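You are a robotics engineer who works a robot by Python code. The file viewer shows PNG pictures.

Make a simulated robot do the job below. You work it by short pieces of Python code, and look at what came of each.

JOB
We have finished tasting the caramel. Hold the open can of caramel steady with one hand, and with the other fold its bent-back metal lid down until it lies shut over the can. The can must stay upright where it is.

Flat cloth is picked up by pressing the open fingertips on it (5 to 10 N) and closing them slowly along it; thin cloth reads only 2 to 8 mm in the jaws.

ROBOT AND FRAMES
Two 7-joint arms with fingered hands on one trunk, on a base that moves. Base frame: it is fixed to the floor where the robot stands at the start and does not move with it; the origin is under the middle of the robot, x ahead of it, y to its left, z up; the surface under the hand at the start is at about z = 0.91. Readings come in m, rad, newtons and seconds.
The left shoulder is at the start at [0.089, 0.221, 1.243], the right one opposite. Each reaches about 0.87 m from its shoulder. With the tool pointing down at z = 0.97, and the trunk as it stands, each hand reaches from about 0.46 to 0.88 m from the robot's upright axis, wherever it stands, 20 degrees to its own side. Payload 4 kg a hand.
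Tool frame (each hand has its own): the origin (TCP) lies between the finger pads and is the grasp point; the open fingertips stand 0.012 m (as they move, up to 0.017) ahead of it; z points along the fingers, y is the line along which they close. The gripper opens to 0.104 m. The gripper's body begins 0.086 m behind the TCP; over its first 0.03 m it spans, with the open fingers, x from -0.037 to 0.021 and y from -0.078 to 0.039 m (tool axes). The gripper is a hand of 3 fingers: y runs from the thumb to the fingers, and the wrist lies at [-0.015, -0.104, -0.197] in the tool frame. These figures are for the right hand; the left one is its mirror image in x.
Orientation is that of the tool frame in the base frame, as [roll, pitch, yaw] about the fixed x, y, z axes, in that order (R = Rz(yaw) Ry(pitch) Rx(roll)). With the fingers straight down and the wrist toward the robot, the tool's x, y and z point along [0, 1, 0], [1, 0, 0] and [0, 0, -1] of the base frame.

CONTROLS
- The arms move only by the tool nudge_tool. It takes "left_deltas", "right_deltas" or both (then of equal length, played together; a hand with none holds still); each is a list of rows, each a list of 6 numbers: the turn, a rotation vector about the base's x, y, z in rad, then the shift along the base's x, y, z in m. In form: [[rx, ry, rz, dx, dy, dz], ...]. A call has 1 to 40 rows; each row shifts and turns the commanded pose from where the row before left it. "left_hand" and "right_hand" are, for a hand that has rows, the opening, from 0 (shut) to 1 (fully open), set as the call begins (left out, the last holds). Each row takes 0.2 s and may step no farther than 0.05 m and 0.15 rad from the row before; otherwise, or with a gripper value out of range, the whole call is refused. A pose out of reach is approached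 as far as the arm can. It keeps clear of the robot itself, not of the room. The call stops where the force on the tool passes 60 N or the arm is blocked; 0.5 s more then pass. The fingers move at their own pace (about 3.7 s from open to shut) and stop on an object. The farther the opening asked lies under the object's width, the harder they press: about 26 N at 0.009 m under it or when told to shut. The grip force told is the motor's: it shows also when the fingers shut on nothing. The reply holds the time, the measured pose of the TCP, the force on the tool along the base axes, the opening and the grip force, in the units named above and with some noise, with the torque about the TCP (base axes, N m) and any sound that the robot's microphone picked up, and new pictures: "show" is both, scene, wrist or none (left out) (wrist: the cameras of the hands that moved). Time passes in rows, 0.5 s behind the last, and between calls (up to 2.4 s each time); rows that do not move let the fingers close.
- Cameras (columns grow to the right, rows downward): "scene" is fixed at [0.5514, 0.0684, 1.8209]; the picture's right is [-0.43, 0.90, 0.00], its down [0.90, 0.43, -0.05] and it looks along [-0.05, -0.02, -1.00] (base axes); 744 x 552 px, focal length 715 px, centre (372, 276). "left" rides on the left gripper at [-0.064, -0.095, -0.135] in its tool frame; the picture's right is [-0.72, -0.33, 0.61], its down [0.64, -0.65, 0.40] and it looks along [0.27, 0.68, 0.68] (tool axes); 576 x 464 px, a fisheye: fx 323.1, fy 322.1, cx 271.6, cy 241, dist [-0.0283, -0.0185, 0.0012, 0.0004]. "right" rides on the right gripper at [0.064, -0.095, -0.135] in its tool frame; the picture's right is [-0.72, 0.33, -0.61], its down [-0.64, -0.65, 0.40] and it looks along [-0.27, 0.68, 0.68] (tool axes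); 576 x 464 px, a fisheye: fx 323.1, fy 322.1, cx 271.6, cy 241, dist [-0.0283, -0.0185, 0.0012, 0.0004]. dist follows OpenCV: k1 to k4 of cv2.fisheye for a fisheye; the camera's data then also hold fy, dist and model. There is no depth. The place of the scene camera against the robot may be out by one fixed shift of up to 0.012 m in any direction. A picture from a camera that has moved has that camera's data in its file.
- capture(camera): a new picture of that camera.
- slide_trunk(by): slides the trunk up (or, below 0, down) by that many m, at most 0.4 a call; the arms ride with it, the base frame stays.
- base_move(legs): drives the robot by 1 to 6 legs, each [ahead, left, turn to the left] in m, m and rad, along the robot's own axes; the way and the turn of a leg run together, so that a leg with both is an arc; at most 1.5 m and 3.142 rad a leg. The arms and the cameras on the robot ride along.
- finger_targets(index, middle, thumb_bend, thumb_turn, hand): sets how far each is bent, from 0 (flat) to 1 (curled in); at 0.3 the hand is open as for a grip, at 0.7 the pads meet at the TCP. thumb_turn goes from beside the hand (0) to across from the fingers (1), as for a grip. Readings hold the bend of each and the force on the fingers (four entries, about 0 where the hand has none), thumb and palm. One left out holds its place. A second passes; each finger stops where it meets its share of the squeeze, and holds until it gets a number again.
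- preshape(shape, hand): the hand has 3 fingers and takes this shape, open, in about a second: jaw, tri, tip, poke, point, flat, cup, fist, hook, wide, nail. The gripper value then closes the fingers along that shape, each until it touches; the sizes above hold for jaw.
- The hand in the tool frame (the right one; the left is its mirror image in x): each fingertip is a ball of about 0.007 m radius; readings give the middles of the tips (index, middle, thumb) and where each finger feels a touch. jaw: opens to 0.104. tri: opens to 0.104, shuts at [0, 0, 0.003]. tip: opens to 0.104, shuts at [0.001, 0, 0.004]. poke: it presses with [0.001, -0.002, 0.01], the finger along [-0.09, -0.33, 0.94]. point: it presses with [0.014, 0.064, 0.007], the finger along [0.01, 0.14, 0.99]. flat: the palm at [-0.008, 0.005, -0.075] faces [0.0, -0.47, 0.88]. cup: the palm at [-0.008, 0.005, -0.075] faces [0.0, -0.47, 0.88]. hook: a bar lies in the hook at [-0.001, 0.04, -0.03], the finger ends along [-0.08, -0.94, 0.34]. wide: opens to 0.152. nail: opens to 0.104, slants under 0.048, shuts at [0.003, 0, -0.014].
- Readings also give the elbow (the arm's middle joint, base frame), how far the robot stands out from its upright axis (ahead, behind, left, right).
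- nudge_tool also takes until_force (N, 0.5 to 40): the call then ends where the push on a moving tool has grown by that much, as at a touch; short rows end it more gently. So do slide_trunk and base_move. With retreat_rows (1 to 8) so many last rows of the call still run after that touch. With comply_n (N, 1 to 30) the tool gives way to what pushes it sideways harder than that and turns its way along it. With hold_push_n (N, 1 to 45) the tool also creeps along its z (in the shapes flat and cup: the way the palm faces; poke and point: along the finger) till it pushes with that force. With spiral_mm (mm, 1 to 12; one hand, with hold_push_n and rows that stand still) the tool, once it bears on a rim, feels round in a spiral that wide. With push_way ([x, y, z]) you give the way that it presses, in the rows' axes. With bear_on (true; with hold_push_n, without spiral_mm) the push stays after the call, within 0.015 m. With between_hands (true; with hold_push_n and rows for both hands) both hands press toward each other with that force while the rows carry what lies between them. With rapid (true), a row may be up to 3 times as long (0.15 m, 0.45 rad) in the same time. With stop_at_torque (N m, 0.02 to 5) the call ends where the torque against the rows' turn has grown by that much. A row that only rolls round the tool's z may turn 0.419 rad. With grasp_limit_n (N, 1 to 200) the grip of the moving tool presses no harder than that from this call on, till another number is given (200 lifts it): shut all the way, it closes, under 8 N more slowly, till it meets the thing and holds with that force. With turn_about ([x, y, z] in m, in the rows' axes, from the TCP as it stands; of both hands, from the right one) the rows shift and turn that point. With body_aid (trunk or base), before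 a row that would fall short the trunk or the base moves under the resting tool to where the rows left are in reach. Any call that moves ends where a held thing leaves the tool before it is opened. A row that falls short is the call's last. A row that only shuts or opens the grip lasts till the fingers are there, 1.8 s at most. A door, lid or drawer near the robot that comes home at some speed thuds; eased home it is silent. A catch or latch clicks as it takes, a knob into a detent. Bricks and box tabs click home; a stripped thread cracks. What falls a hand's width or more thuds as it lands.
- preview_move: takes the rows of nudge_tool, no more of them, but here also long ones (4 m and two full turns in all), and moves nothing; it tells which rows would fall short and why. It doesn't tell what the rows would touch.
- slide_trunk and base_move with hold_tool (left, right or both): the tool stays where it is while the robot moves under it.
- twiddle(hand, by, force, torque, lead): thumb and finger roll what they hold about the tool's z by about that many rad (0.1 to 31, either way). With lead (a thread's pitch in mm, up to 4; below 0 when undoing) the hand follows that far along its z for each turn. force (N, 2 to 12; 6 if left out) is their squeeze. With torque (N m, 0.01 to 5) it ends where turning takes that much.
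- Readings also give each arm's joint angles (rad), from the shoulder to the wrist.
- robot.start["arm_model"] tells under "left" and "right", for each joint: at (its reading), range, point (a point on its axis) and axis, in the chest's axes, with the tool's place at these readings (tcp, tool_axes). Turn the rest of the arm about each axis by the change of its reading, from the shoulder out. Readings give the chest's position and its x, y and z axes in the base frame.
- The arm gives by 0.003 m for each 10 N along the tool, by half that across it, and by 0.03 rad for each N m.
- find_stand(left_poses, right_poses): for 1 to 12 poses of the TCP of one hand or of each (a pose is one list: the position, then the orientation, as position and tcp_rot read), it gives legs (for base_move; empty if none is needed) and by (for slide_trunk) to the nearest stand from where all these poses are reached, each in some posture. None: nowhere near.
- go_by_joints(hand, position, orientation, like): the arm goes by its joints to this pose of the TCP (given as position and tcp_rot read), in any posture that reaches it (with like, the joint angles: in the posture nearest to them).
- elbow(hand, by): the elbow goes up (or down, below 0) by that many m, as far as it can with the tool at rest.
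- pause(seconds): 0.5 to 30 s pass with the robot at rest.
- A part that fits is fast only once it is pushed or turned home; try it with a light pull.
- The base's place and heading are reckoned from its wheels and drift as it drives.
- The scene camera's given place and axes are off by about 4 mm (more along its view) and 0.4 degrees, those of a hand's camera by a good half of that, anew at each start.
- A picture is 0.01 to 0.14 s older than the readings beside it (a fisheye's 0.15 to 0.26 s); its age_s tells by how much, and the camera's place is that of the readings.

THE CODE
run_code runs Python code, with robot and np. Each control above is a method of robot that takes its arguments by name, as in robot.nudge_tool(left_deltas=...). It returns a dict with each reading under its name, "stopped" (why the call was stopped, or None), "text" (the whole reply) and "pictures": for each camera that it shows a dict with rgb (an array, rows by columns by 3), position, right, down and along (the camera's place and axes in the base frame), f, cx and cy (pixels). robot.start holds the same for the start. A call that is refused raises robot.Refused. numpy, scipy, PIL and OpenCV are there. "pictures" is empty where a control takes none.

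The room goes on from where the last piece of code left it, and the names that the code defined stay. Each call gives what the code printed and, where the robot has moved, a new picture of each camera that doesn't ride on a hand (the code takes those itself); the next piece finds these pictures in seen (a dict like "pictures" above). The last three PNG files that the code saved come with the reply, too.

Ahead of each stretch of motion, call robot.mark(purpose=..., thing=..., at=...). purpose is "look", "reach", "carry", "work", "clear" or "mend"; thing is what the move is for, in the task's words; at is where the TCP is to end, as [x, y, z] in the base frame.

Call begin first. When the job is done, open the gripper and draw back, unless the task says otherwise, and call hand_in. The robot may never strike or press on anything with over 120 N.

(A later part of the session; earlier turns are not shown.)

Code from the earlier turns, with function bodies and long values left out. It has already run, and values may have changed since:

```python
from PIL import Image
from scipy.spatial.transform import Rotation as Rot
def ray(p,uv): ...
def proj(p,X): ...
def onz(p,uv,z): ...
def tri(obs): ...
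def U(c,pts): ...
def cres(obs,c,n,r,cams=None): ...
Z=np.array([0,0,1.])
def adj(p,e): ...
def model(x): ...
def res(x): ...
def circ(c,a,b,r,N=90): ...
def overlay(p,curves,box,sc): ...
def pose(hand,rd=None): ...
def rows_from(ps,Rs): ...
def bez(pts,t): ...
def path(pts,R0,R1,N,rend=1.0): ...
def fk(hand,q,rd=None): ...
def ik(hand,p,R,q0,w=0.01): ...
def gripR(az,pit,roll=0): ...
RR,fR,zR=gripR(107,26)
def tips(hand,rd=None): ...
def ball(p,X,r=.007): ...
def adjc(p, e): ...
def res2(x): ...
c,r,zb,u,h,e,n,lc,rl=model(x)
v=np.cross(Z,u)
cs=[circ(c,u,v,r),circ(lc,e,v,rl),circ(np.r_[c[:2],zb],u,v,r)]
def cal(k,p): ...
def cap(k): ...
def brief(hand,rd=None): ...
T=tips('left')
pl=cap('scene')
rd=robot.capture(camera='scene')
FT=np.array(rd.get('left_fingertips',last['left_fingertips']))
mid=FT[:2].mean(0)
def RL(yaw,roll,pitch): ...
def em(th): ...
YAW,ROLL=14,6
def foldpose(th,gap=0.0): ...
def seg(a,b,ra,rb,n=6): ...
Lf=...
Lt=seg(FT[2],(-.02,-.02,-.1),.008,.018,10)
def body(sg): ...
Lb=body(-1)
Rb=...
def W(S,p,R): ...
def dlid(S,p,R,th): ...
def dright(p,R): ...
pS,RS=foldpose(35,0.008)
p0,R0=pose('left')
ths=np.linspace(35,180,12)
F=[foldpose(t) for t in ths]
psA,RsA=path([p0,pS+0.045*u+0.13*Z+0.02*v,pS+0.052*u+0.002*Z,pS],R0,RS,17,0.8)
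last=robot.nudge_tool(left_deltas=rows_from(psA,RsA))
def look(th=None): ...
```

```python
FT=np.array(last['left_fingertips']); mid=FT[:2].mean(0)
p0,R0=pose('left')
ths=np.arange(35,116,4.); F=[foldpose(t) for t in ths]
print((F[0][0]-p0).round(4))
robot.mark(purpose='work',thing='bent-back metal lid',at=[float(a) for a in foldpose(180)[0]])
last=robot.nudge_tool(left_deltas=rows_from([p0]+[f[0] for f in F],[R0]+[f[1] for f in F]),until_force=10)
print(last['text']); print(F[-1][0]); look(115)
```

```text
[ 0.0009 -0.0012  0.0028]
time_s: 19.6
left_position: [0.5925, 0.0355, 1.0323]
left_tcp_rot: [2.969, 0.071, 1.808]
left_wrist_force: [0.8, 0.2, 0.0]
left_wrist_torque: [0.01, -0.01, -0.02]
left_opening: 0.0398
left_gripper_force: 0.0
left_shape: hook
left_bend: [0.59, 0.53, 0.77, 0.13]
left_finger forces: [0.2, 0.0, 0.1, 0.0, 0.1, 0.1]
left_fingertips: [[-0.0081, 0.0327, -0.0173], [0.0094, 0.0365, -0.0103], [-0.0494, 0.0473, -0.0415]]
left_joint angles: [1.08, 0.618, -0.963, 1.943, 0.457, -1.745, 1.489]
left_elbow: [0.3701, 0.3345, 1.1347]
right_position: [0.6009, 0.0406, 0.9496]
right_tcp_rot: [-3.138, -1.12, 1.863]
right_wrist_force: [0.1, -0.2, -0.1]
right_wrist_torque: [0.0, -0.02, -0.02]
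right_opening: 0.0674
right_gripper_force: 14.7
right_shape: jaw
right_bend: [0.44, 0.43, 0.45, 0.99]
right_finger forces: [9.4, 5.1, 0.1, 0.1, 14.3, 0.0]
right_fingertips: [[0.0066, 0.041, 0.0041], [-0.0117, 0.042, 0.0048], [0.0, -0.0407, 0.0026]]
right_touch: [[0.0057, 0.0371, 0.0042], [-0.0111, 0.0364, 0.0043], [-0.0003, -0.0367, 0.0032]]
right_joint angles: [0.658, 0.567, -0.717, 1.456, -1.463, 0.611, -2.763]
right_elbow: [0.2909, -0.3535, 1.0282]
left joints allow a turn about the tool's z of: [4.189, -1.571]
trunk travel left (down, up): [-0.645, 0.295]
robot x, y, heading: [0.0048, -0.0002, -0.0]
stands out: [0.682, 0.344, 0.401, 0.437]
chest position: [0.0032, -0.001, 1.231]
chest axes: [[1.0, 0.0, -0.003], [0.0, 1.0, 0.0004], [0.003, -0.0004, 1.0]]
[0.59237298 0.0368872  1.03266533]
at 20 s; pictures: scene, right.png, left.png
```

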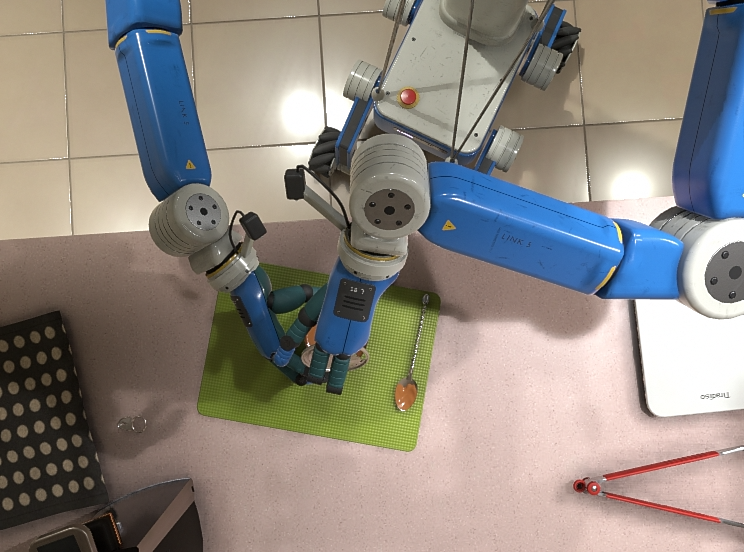

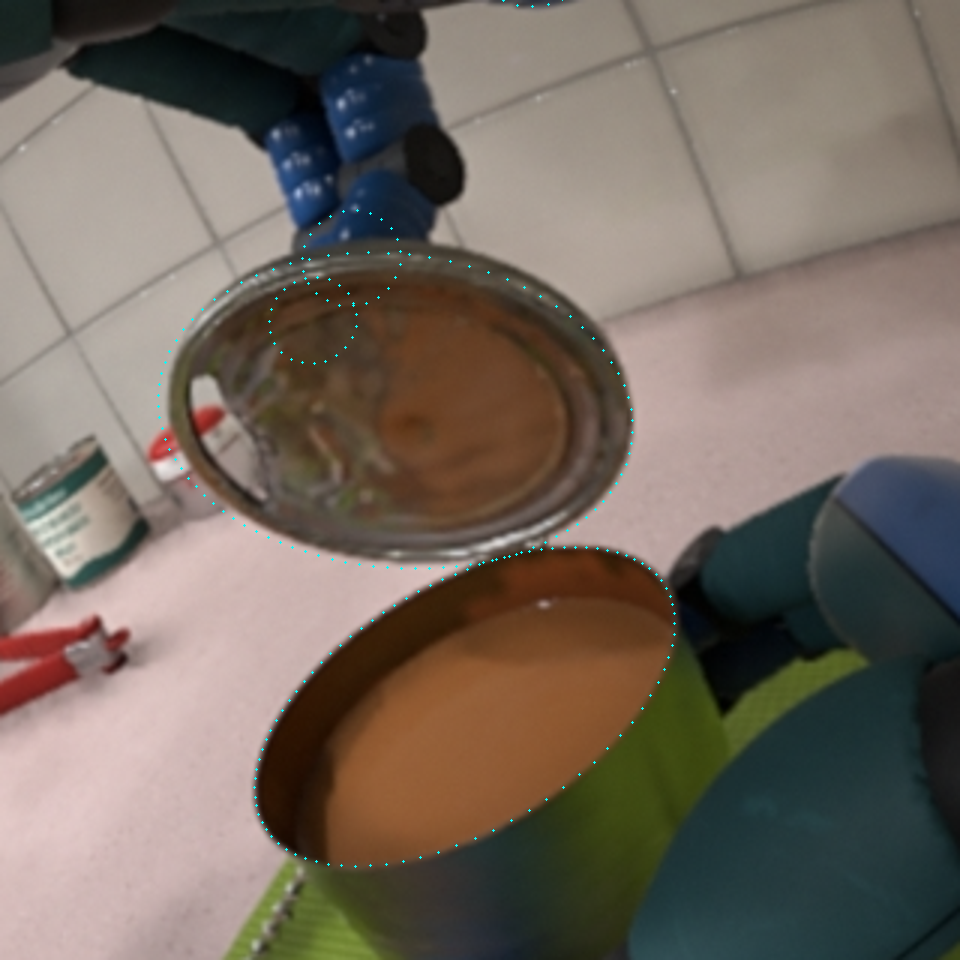

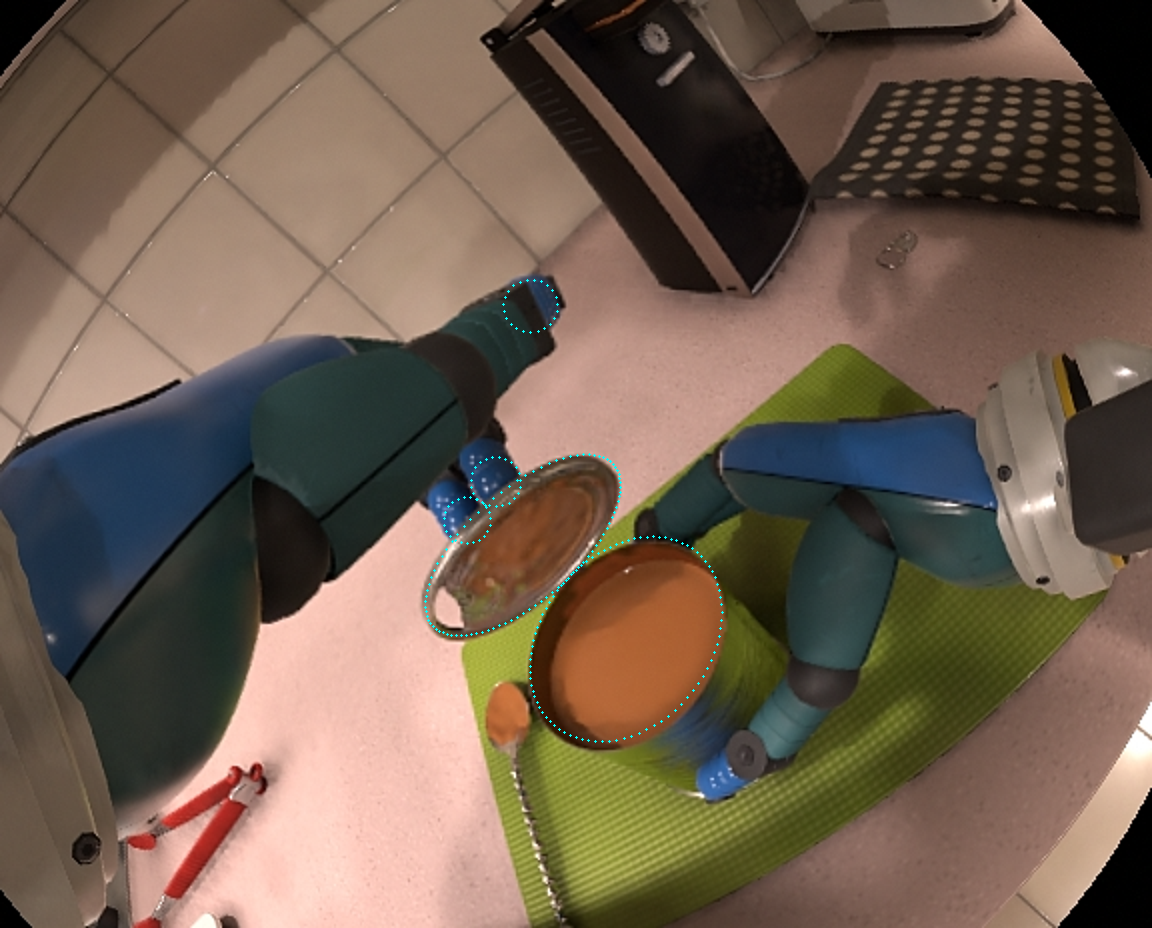

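```python
p0,R0=pose('left')
ths=list(np.arange(119,168,4.))+[170,172.5,174.5,176,177.5,179,180]; F=[foldpose(t) for t in ths]
F+=[(F[-1][0]-Z*0.001*i,F[-1][1]) for i in range(1,6)]
rows=rows_from([p0]+[f[0] for f in F],[R0]+[f[1] for f in F])
pv=robot.preview_move(left_deltas=rows)['text']; print(pv)
if pv.startswith('every row'):
    last=robot.nudge_tool(left_deltas=rows,until_force=4)
    print(last['text']); print(foldpose(180)[0],tips('left')); look(180)
```

```text
every row is in reach
left fingertips at the last pose, as now bent (base frame): [[0.58, 0.016, 1.001], [0.581, 0.035, 0.995], [0.595, -0.021, 1.03]]
time_s: 24.1
left_position: [0.5521, 0.0174, 0.984]
left_tcp_rot: [2.837, 0.027, 1.791]
left_wrist_force: [-0.1, 0.4, 1.4]
left_wrist_torque: [0.01, -0.01, 0.0]
left_opening: 0.0397
left_gripper_force: 0.0
left_shape: hook
left_bend: [0.59, 0.53, 0.77, 0.13]
left_finger forces: [0.1, 1.7, 0.0, 0.0, 0.0, 0.0]
left_fingertips: [[-0.0081, 0.0327, -0.0173], [0.0106, 0.0362, -0.0115], [-0.0494, 0.0473, -0.0415]]
left_touch: [-, [0.0155, 0.0322, -0.0045], -]
left_joint angles: [1.016, 0.555, -1.145, 2.035, 0.201, -1.82, 1.597]
left_elbow: [0.3632, 0.3192, 1.1077]
right_position: [0.6008, 0.0407, 0.9497]
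right_tcp_rot: [-3.138, -1.12, 1.863]
right_wrist_force: [-0.6, -0.5, -0.4]
right_wrist_torque: [0.02, 0.02, -0.01]
right_opening: 0.0672
right_gripper_force: 14.9
right_shape: jaw
right_bend: [0.44, 0.43, 0.45, 0.99]
right_finger forces: [9.4, 5.2, 0.0, 0.0, 14.3, 0.1]
right_fingertips: [[0.0066, 0.041, 0.0041], [-0.0117, 0.042, 0.0048], [0.0, -0.0407, 0.0026]]
right_touch: [[0.0059, 0.0366, 0.0036], [-0.0113, 0.0365, 0.0038], [0.0005, -0.0365, 0.0035]]
right_joint angles: [0.66, 0.567, -0.717, 1.456, -1.463, 0.611, -2.763]
right_elbow: [0.2909, -0.3535, 1.0282]
left joints allow a turn about the tool's z of: [4.712, -1.222]
trunk travel left (down, up): [-0.646, 0.294]
robot x, y, heading: [0.0048, -0.0002, -0.0]
stands out: [0.682, 0.344, 0.381, 0.437]
chest position: [0.0034, -0.0017, 1.2295]
chest axes: [[1.0, 0.0, -0.0027], [0.0, 1.0, 0.0003], [0.0027, -0.0003, 1.0]]
heard: thud
stopped in row 20 (left hand): the force on the tool changed by as much as was asked; the commanded pose now lies on the row's line, as far along as the tool got
[0.55253127 0.01678736 0.97840032] [[ 0.57909194  0.01587216  1.01051963]
 [ 0.57999097  0.0351051   1.00553307]
 [ 0.59445698 -0.02223535  1.03908925]]
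at 24 s; pictures: scene, right.png, left.png
```

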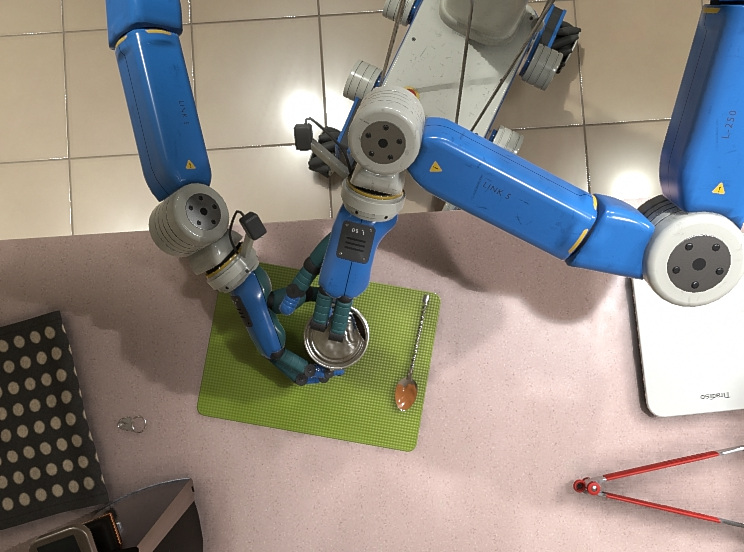

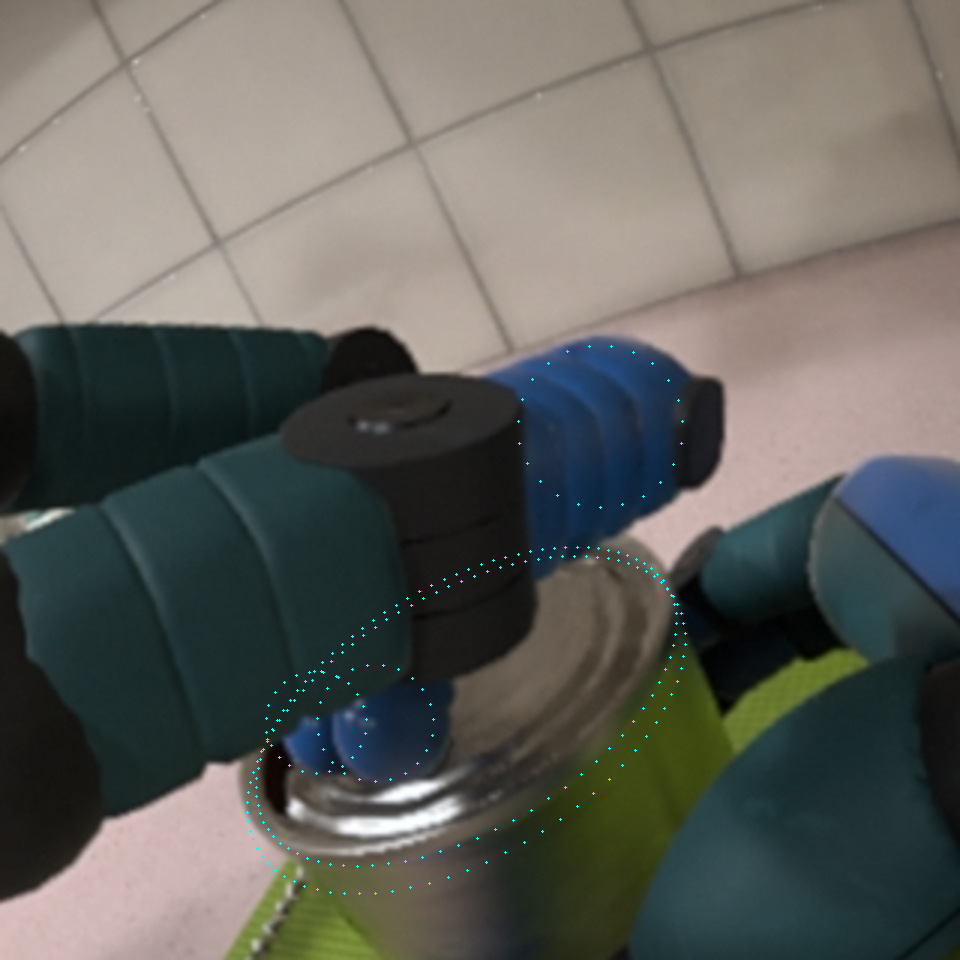

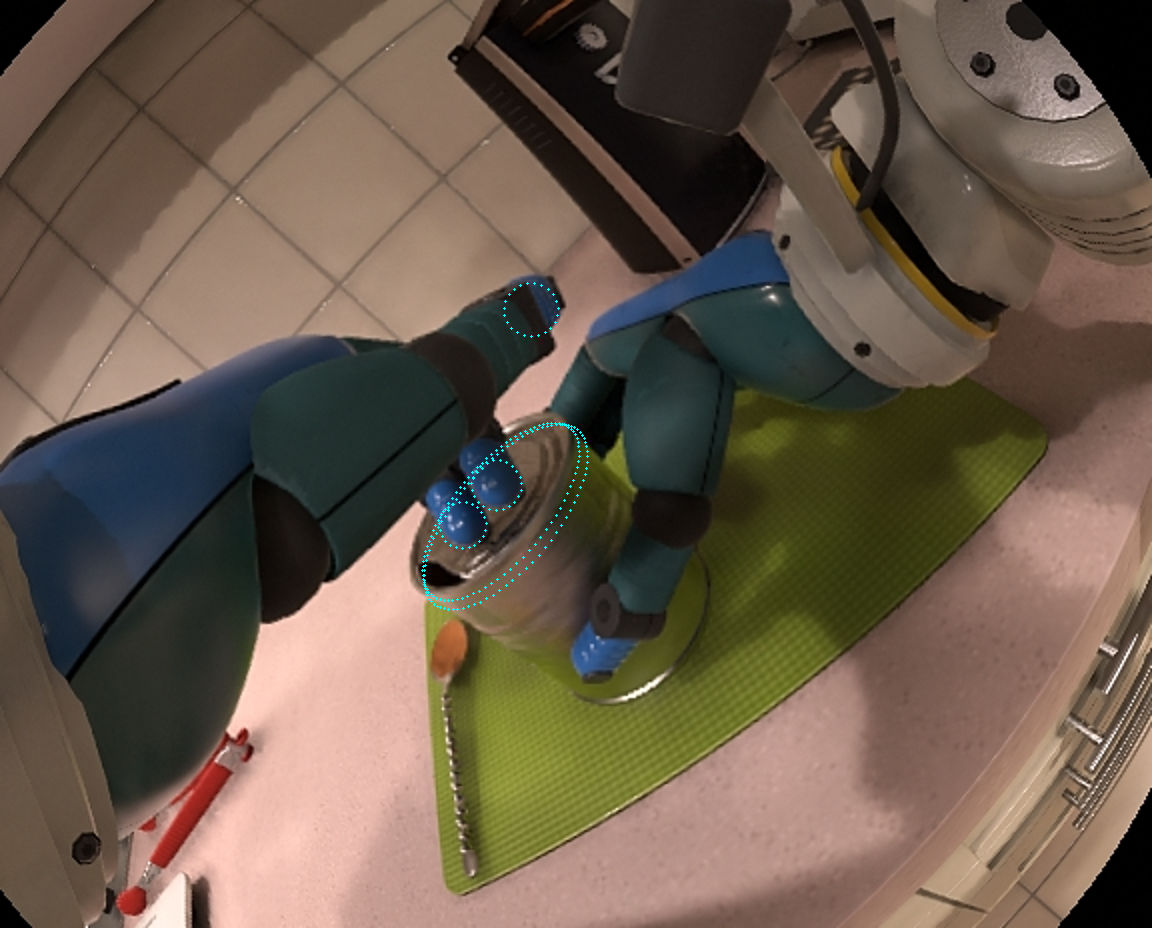

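```python
pr=cap('right'); pl=cap('left')
Image.fromarray(overlay(pr,[],(140,170,340,350),6)).save('right.png')
Image.fromarray(overlay(pl,[],(190,190,370,360),6)).save('left.png')
```

```text
at 24 s; pictures: right.png, left.png
```

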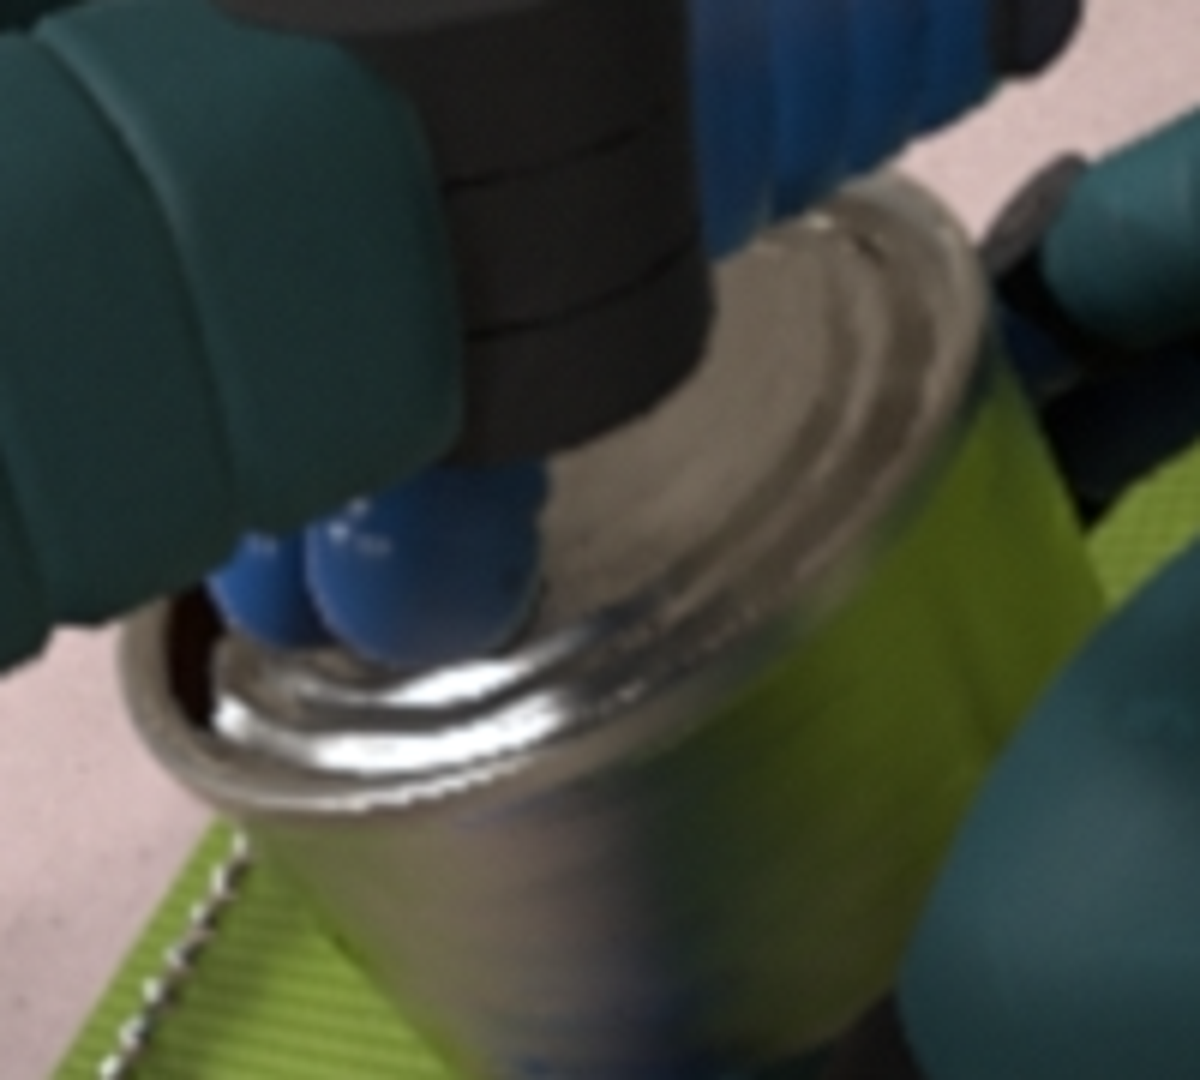

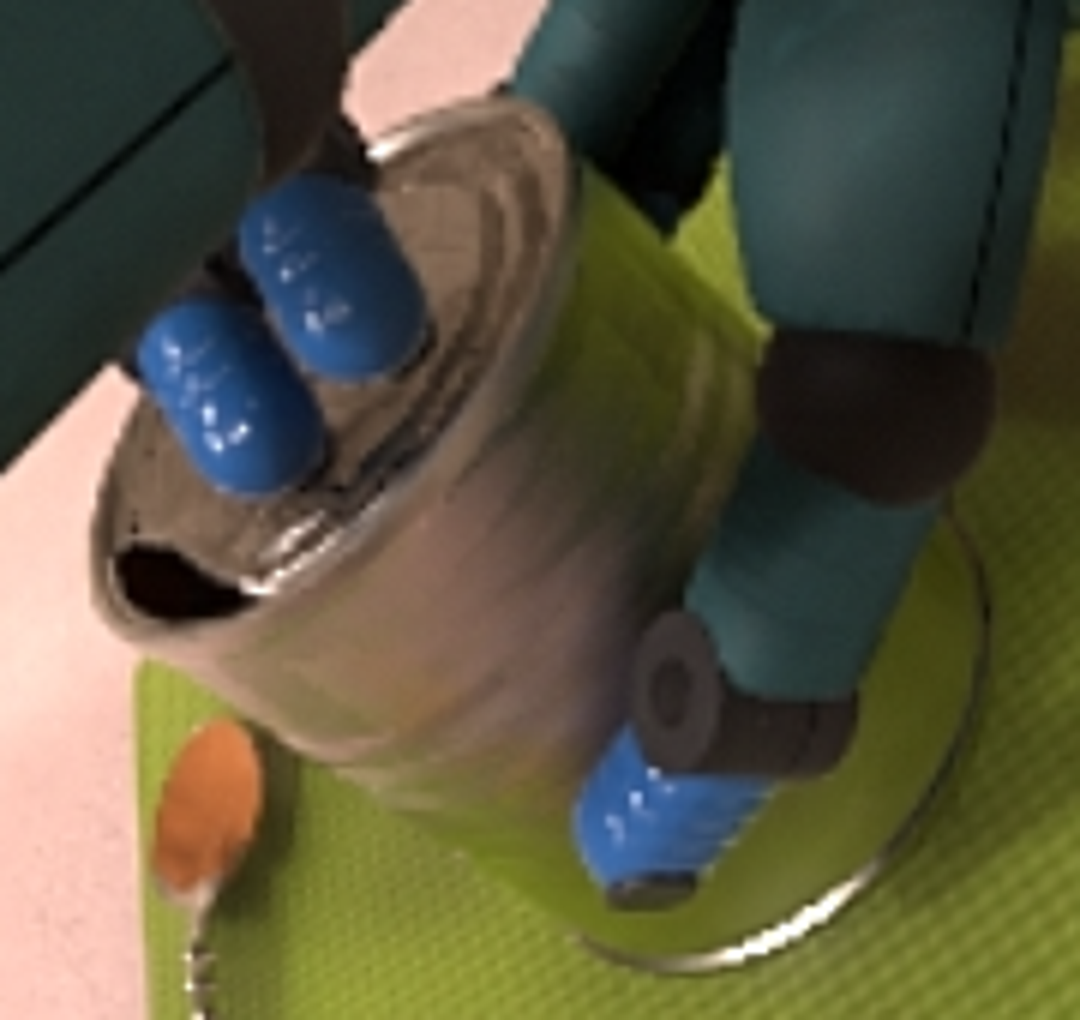

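```python
p0,R0=pose('left'); pE=np.array([0.56,0.17,1.11]); RE=RL(0,0,0)
ps,Rs=path([p0,p0+0.08*Z,pE],R0,RE,10)
rows=rows_from(ps,Rs); pv=robot.preview_move(left_deltas=rows)['text']; print(pv)
if pv.startswith('every row'):
    robot.mark(purpose='clear',thing='metal lid',at=[float(a) for a in pE])
    last=robot.nudge_tool(left_deltas=rows,left_hand=1.0); print(last['text'])
    pr=cap('right'); pl=cap('left')
    Image.fromarray(overlay(pr,[cs[0],circ(c+0.0035*Z,u,v,rl)],(140,170,340,350),6)).save('right.png')
    Image.fromarray(overlay(pl,[],(0,0,576,464),2)).save('left.png')
```

```text
every row is in reach
left fingertips at the last pose, as now bent (base frame): [[0.594, 0.163, 1.127], [0.597, 0.181, 1.121], [0.609, 0.122, 1.152]]
time_s: 27.2
left_position: [0.5593, 0.1684, 1.1099]
left_tcp_rot: [-3.137, 0.004, 1.576]
left_wrist_force: [-0.4, -1.2, -0.3]
left_wrist_torque: [-0.01, 0.04, 0.01]
left_opening: 0.0397
left_gripper_force: 0.1
left_shape: hook
left_bend: [0.59, 0.53, 0.77, 0.13]
left_finger forces: [0.1, 0.0, 0.0, 0.0, 0.1, 0.1]
left_fingertips: [[-0.0081, 0.0327, -0.0173], [0.0106, 0.0362, -0.0115], [-0.0494, 0.0473, -0.0415]]
left_joint angles: [0.991, 1.016, -0.606, 2.089, 0.969, -1.672, 1.035]
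left_elbow: [0.3126, 0.4478, 1.1837]
right_position: [0.6009, 0.041, 0.9497]
right_tcp_rot: [-3.137, -1.121, 1.862]
right_wrist_force: [0.0, -1.1, -0.6]
right_wrist_torque: [-0.01, 0.02, 0.0]
right_opening: 0.0672
right_gripper_force: 15.1
right_shape: jaw
right_bend: [0.44, 0.43, 0.45, 0.99]
right_finger forces: [9.1, 5.0, 0.0, 0.0, 14.5, 0.0]
right_fingertips: [[0.0066, 0.041, 0.0041], [-0.0117, 0.042, 0.0048], [0.0, -0.0407, 0.0026]]
right_touch: [[0.0061, 0.038, 0.0038], [-0.0116, 0.0368, 0.0034], [-0.0003, -0.0364, 0.0032]]
right_joint angles: [0.66, 0.567, -0.717, 1.456, -1.463, 0.611, -2.761]
right_elbow: [0.2909, -0.3535, 1.0282]
left joints allow a turn about the tool's z of: [3.665, -2.618]
trunk travel left (down, up): [-0.646, 0.294]
robot x, y, heading: [0.0048, -0.0002, -0.0]
stands out: [0.682, 0.344, 0.521, 0.437]
chest position: [0.0031, 0.0015, 1.2301]
chest axes: [[1.0, 0.0, -0.0028], [0.0, 1.0, -0.0002], [0.0028, 0.0002, 1.0]]
at 27 s; pictures: scene, right.png, left.png
```

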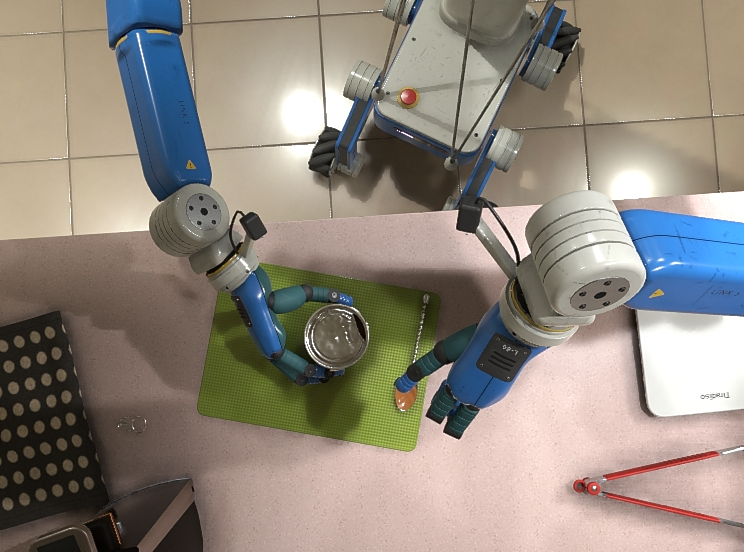

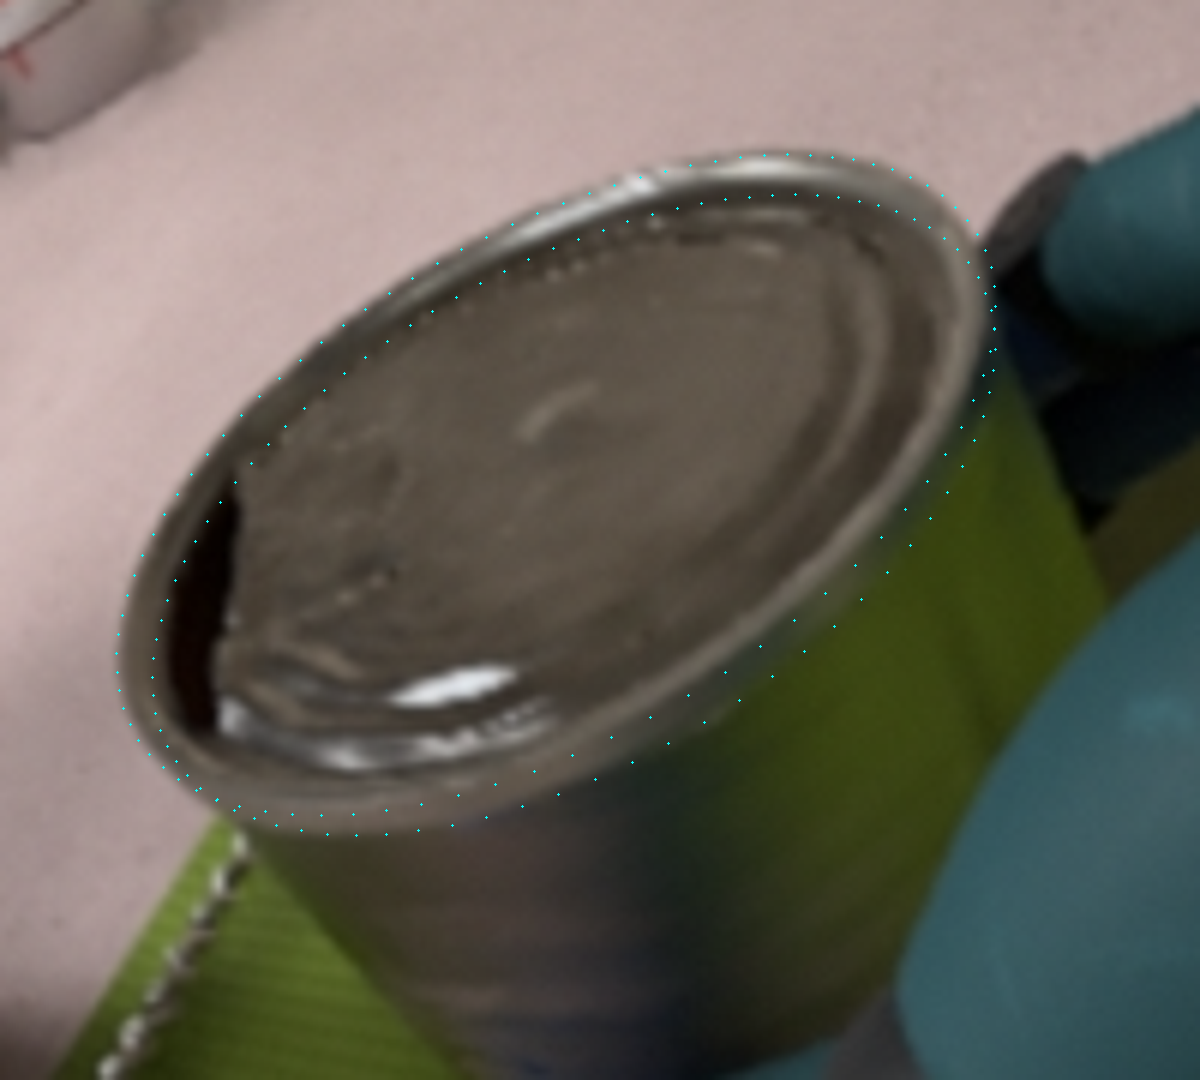

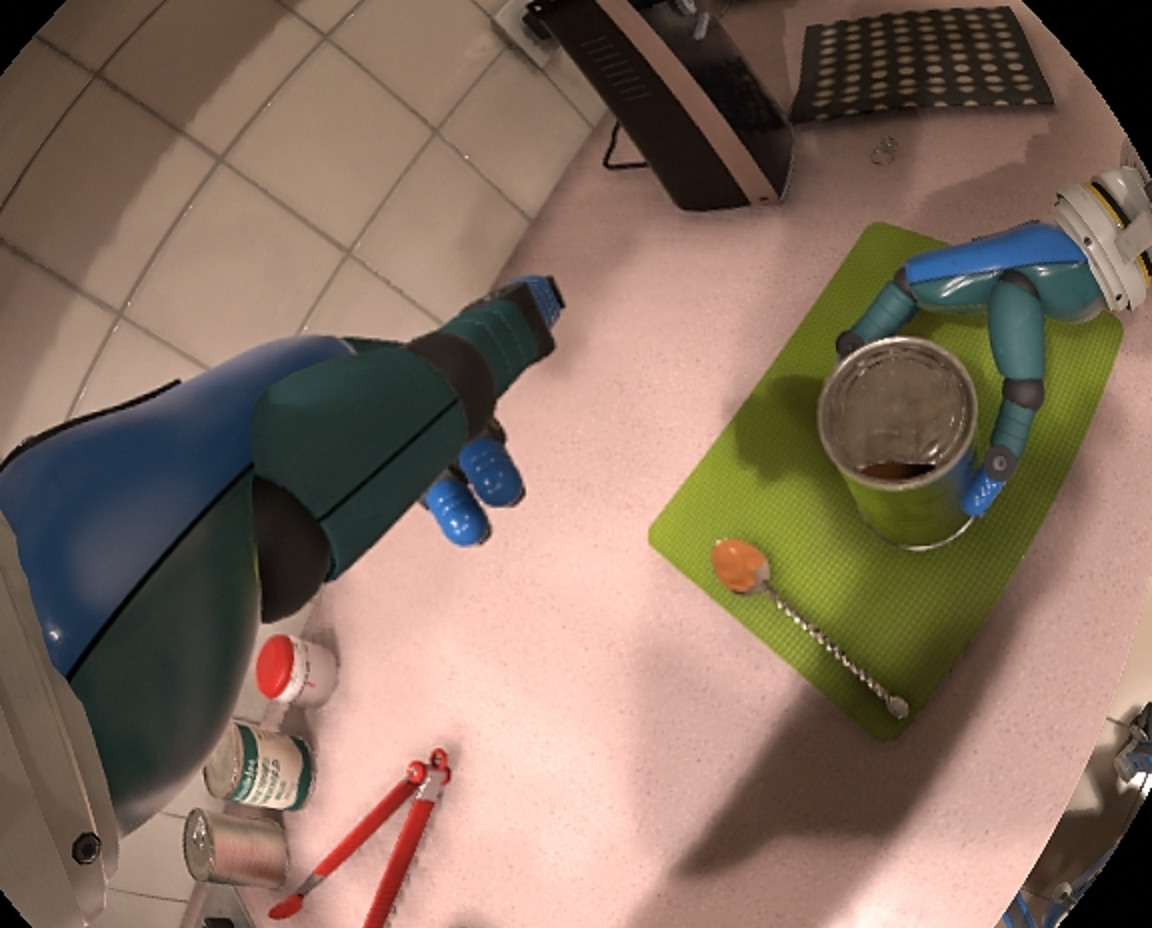

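```python
p0,R0=pose('right'); pE=p0-0.13*zR+0.06*Z+np.array([-0.02,0,0])
ps,Rs=path([p0,p0-0.10*zR,pE],R0,R0,10)
rows=rows_from(ps,Rs); pv=robot.preview_move(right_deltas=rows)['text']; print(pv,pE)
if pv.startswith('every row'):
    robot.mark(purpose='clear',thing='can of caramel',at=[float(a) for a in pE])
    last=robot.nudge_tool(right_deltas=[[0]*6],right_hand=1.0); print(last['right_opening'])
    if last['right_opening']>0.09:
        last=robot.nudge_tool(right_deltas=rows)
    brief('right')
    cur=[circ(c+0.0035*Z,u,v,rl)]
    Image.fromarray(overlay(cap('right'),cur,(0,0,576,464),2)).save('right.png')
    Image.fromarray(overlay(cap('left'),[],(310,100,576,380),4)).save('left.png')
    Image.fromarray(overlay(cap('scene'),cur,(260,280,460,450),5)).save('crop.png')
```

```text
every row is in reach
right fingertips at the last pose, as now bent (base frame): [[0.654, -0.054, 1.071], [0.657, -0.061, 1.056], [0.576, -0.081, 1.066]] [ 0.61506165 -0.07073773  1.06668825]
0.1028
stopped: None t 30.9
right_position: [0.6165, -0.0728, 1.0661]
right_tcp_rot: [-3.137, -1.121, 1.862]
right_wrist_force: [0.2, 0.3, 0.4]
right_wrist_torque: [0.02, 0.0, 0.02]
right_opening: 0.1028
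right_gripper_force: 0.0
right_shape: jaw
right_bend: [0.31, 0.3, 0.3, 0.97]
right_finger forces: [0.0, 0.1, 0.0, 0.0, 0.0, 0.0]
right_fingertips: [[0.0065, 0.0569, 0.0032], [-0.0106, 0.0589, 0.0037], [0.0005, -0.0599, 0.0018]]
right_joint angles: [0.698, 0.829, -0.527, 1.569, -1.278, 0.827, -2.712]
right_elbow: [0.2859, -0.4252, 1.0882]
right joints allow a turn about the tool's z of: [2.443, -0.175]
at 31 s; pictures: scene, right.png, left.png, crop.png
```

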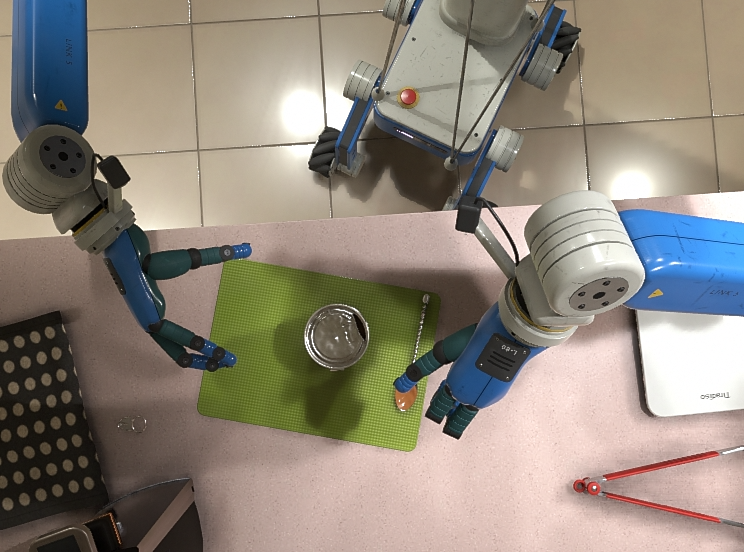

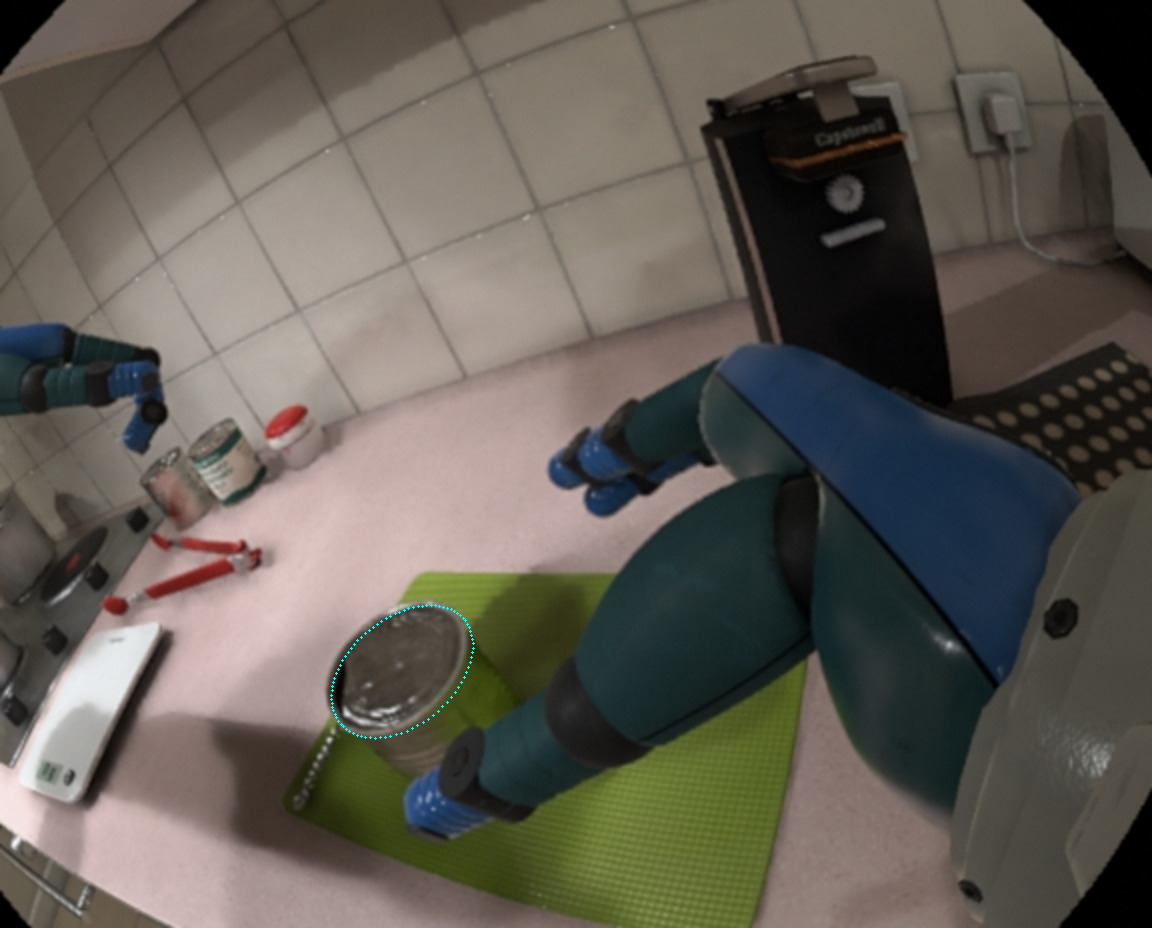

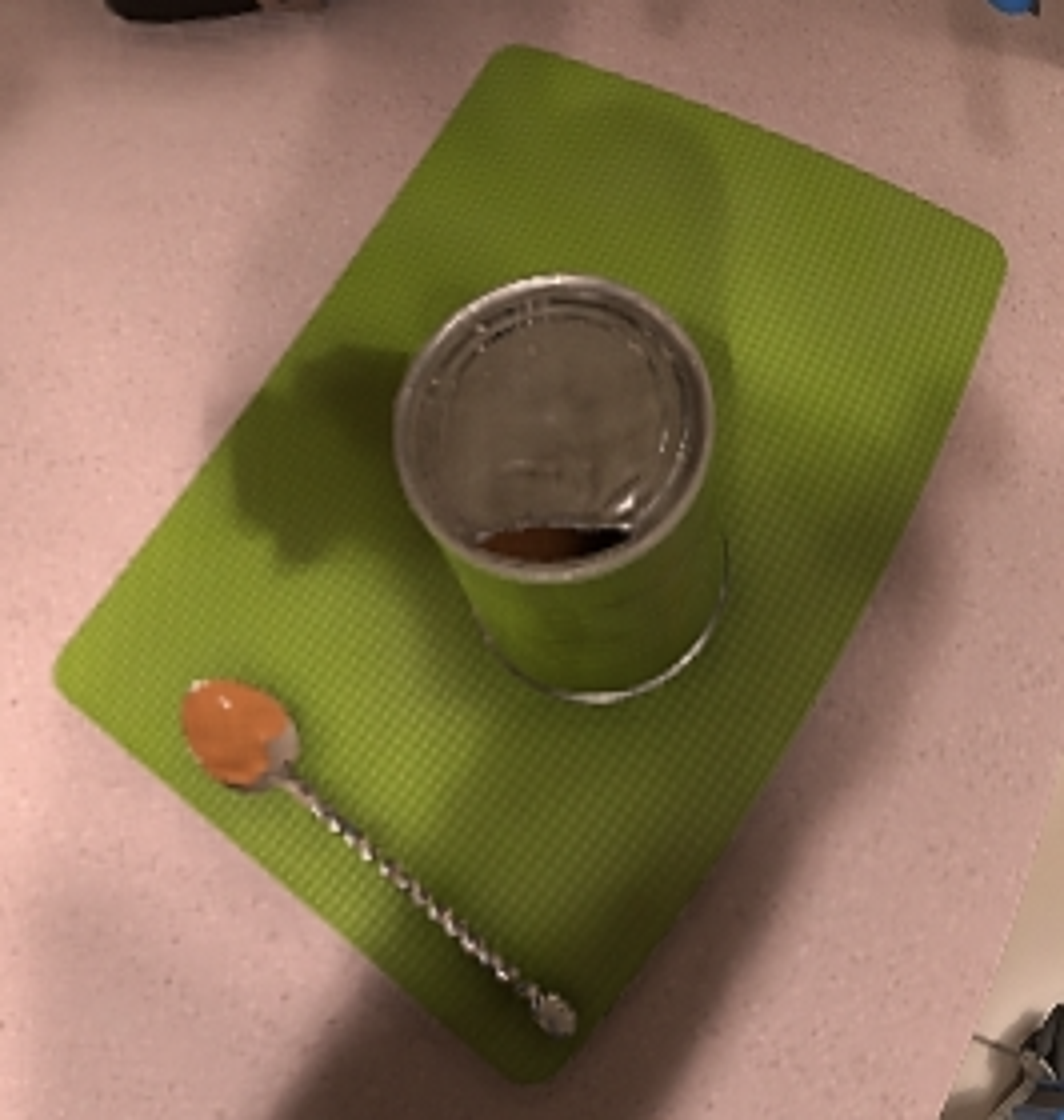

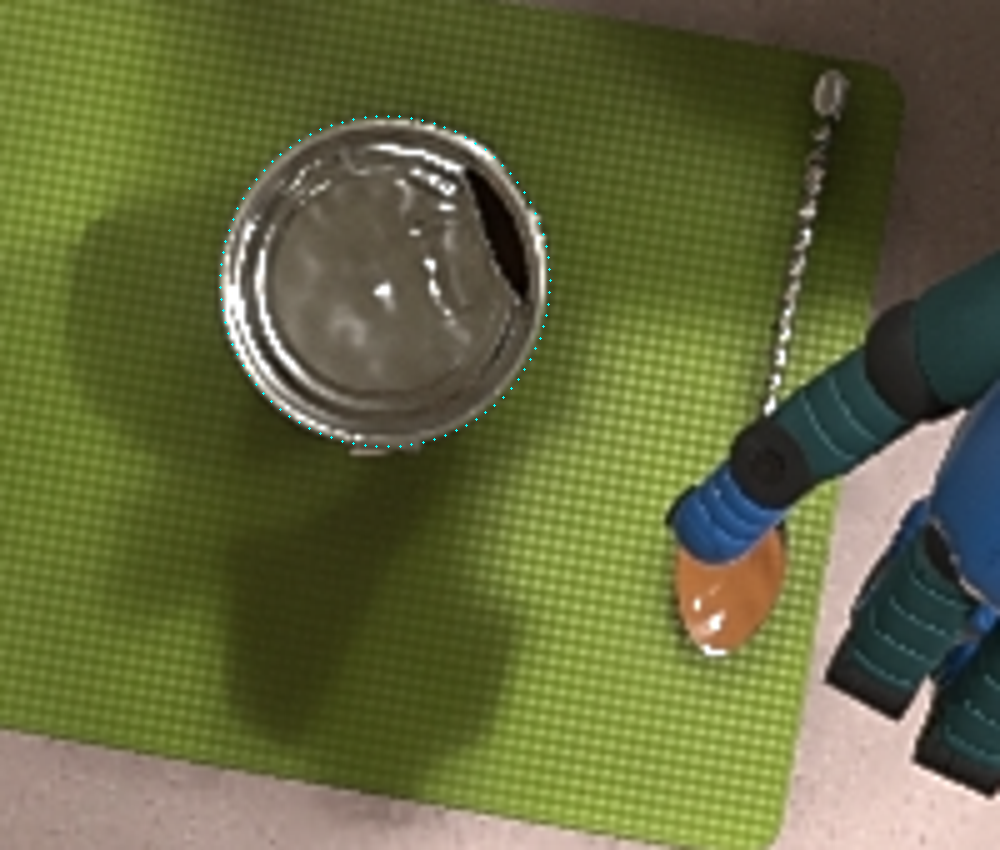

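Request:
hand_in()

```text
Handed in.
```

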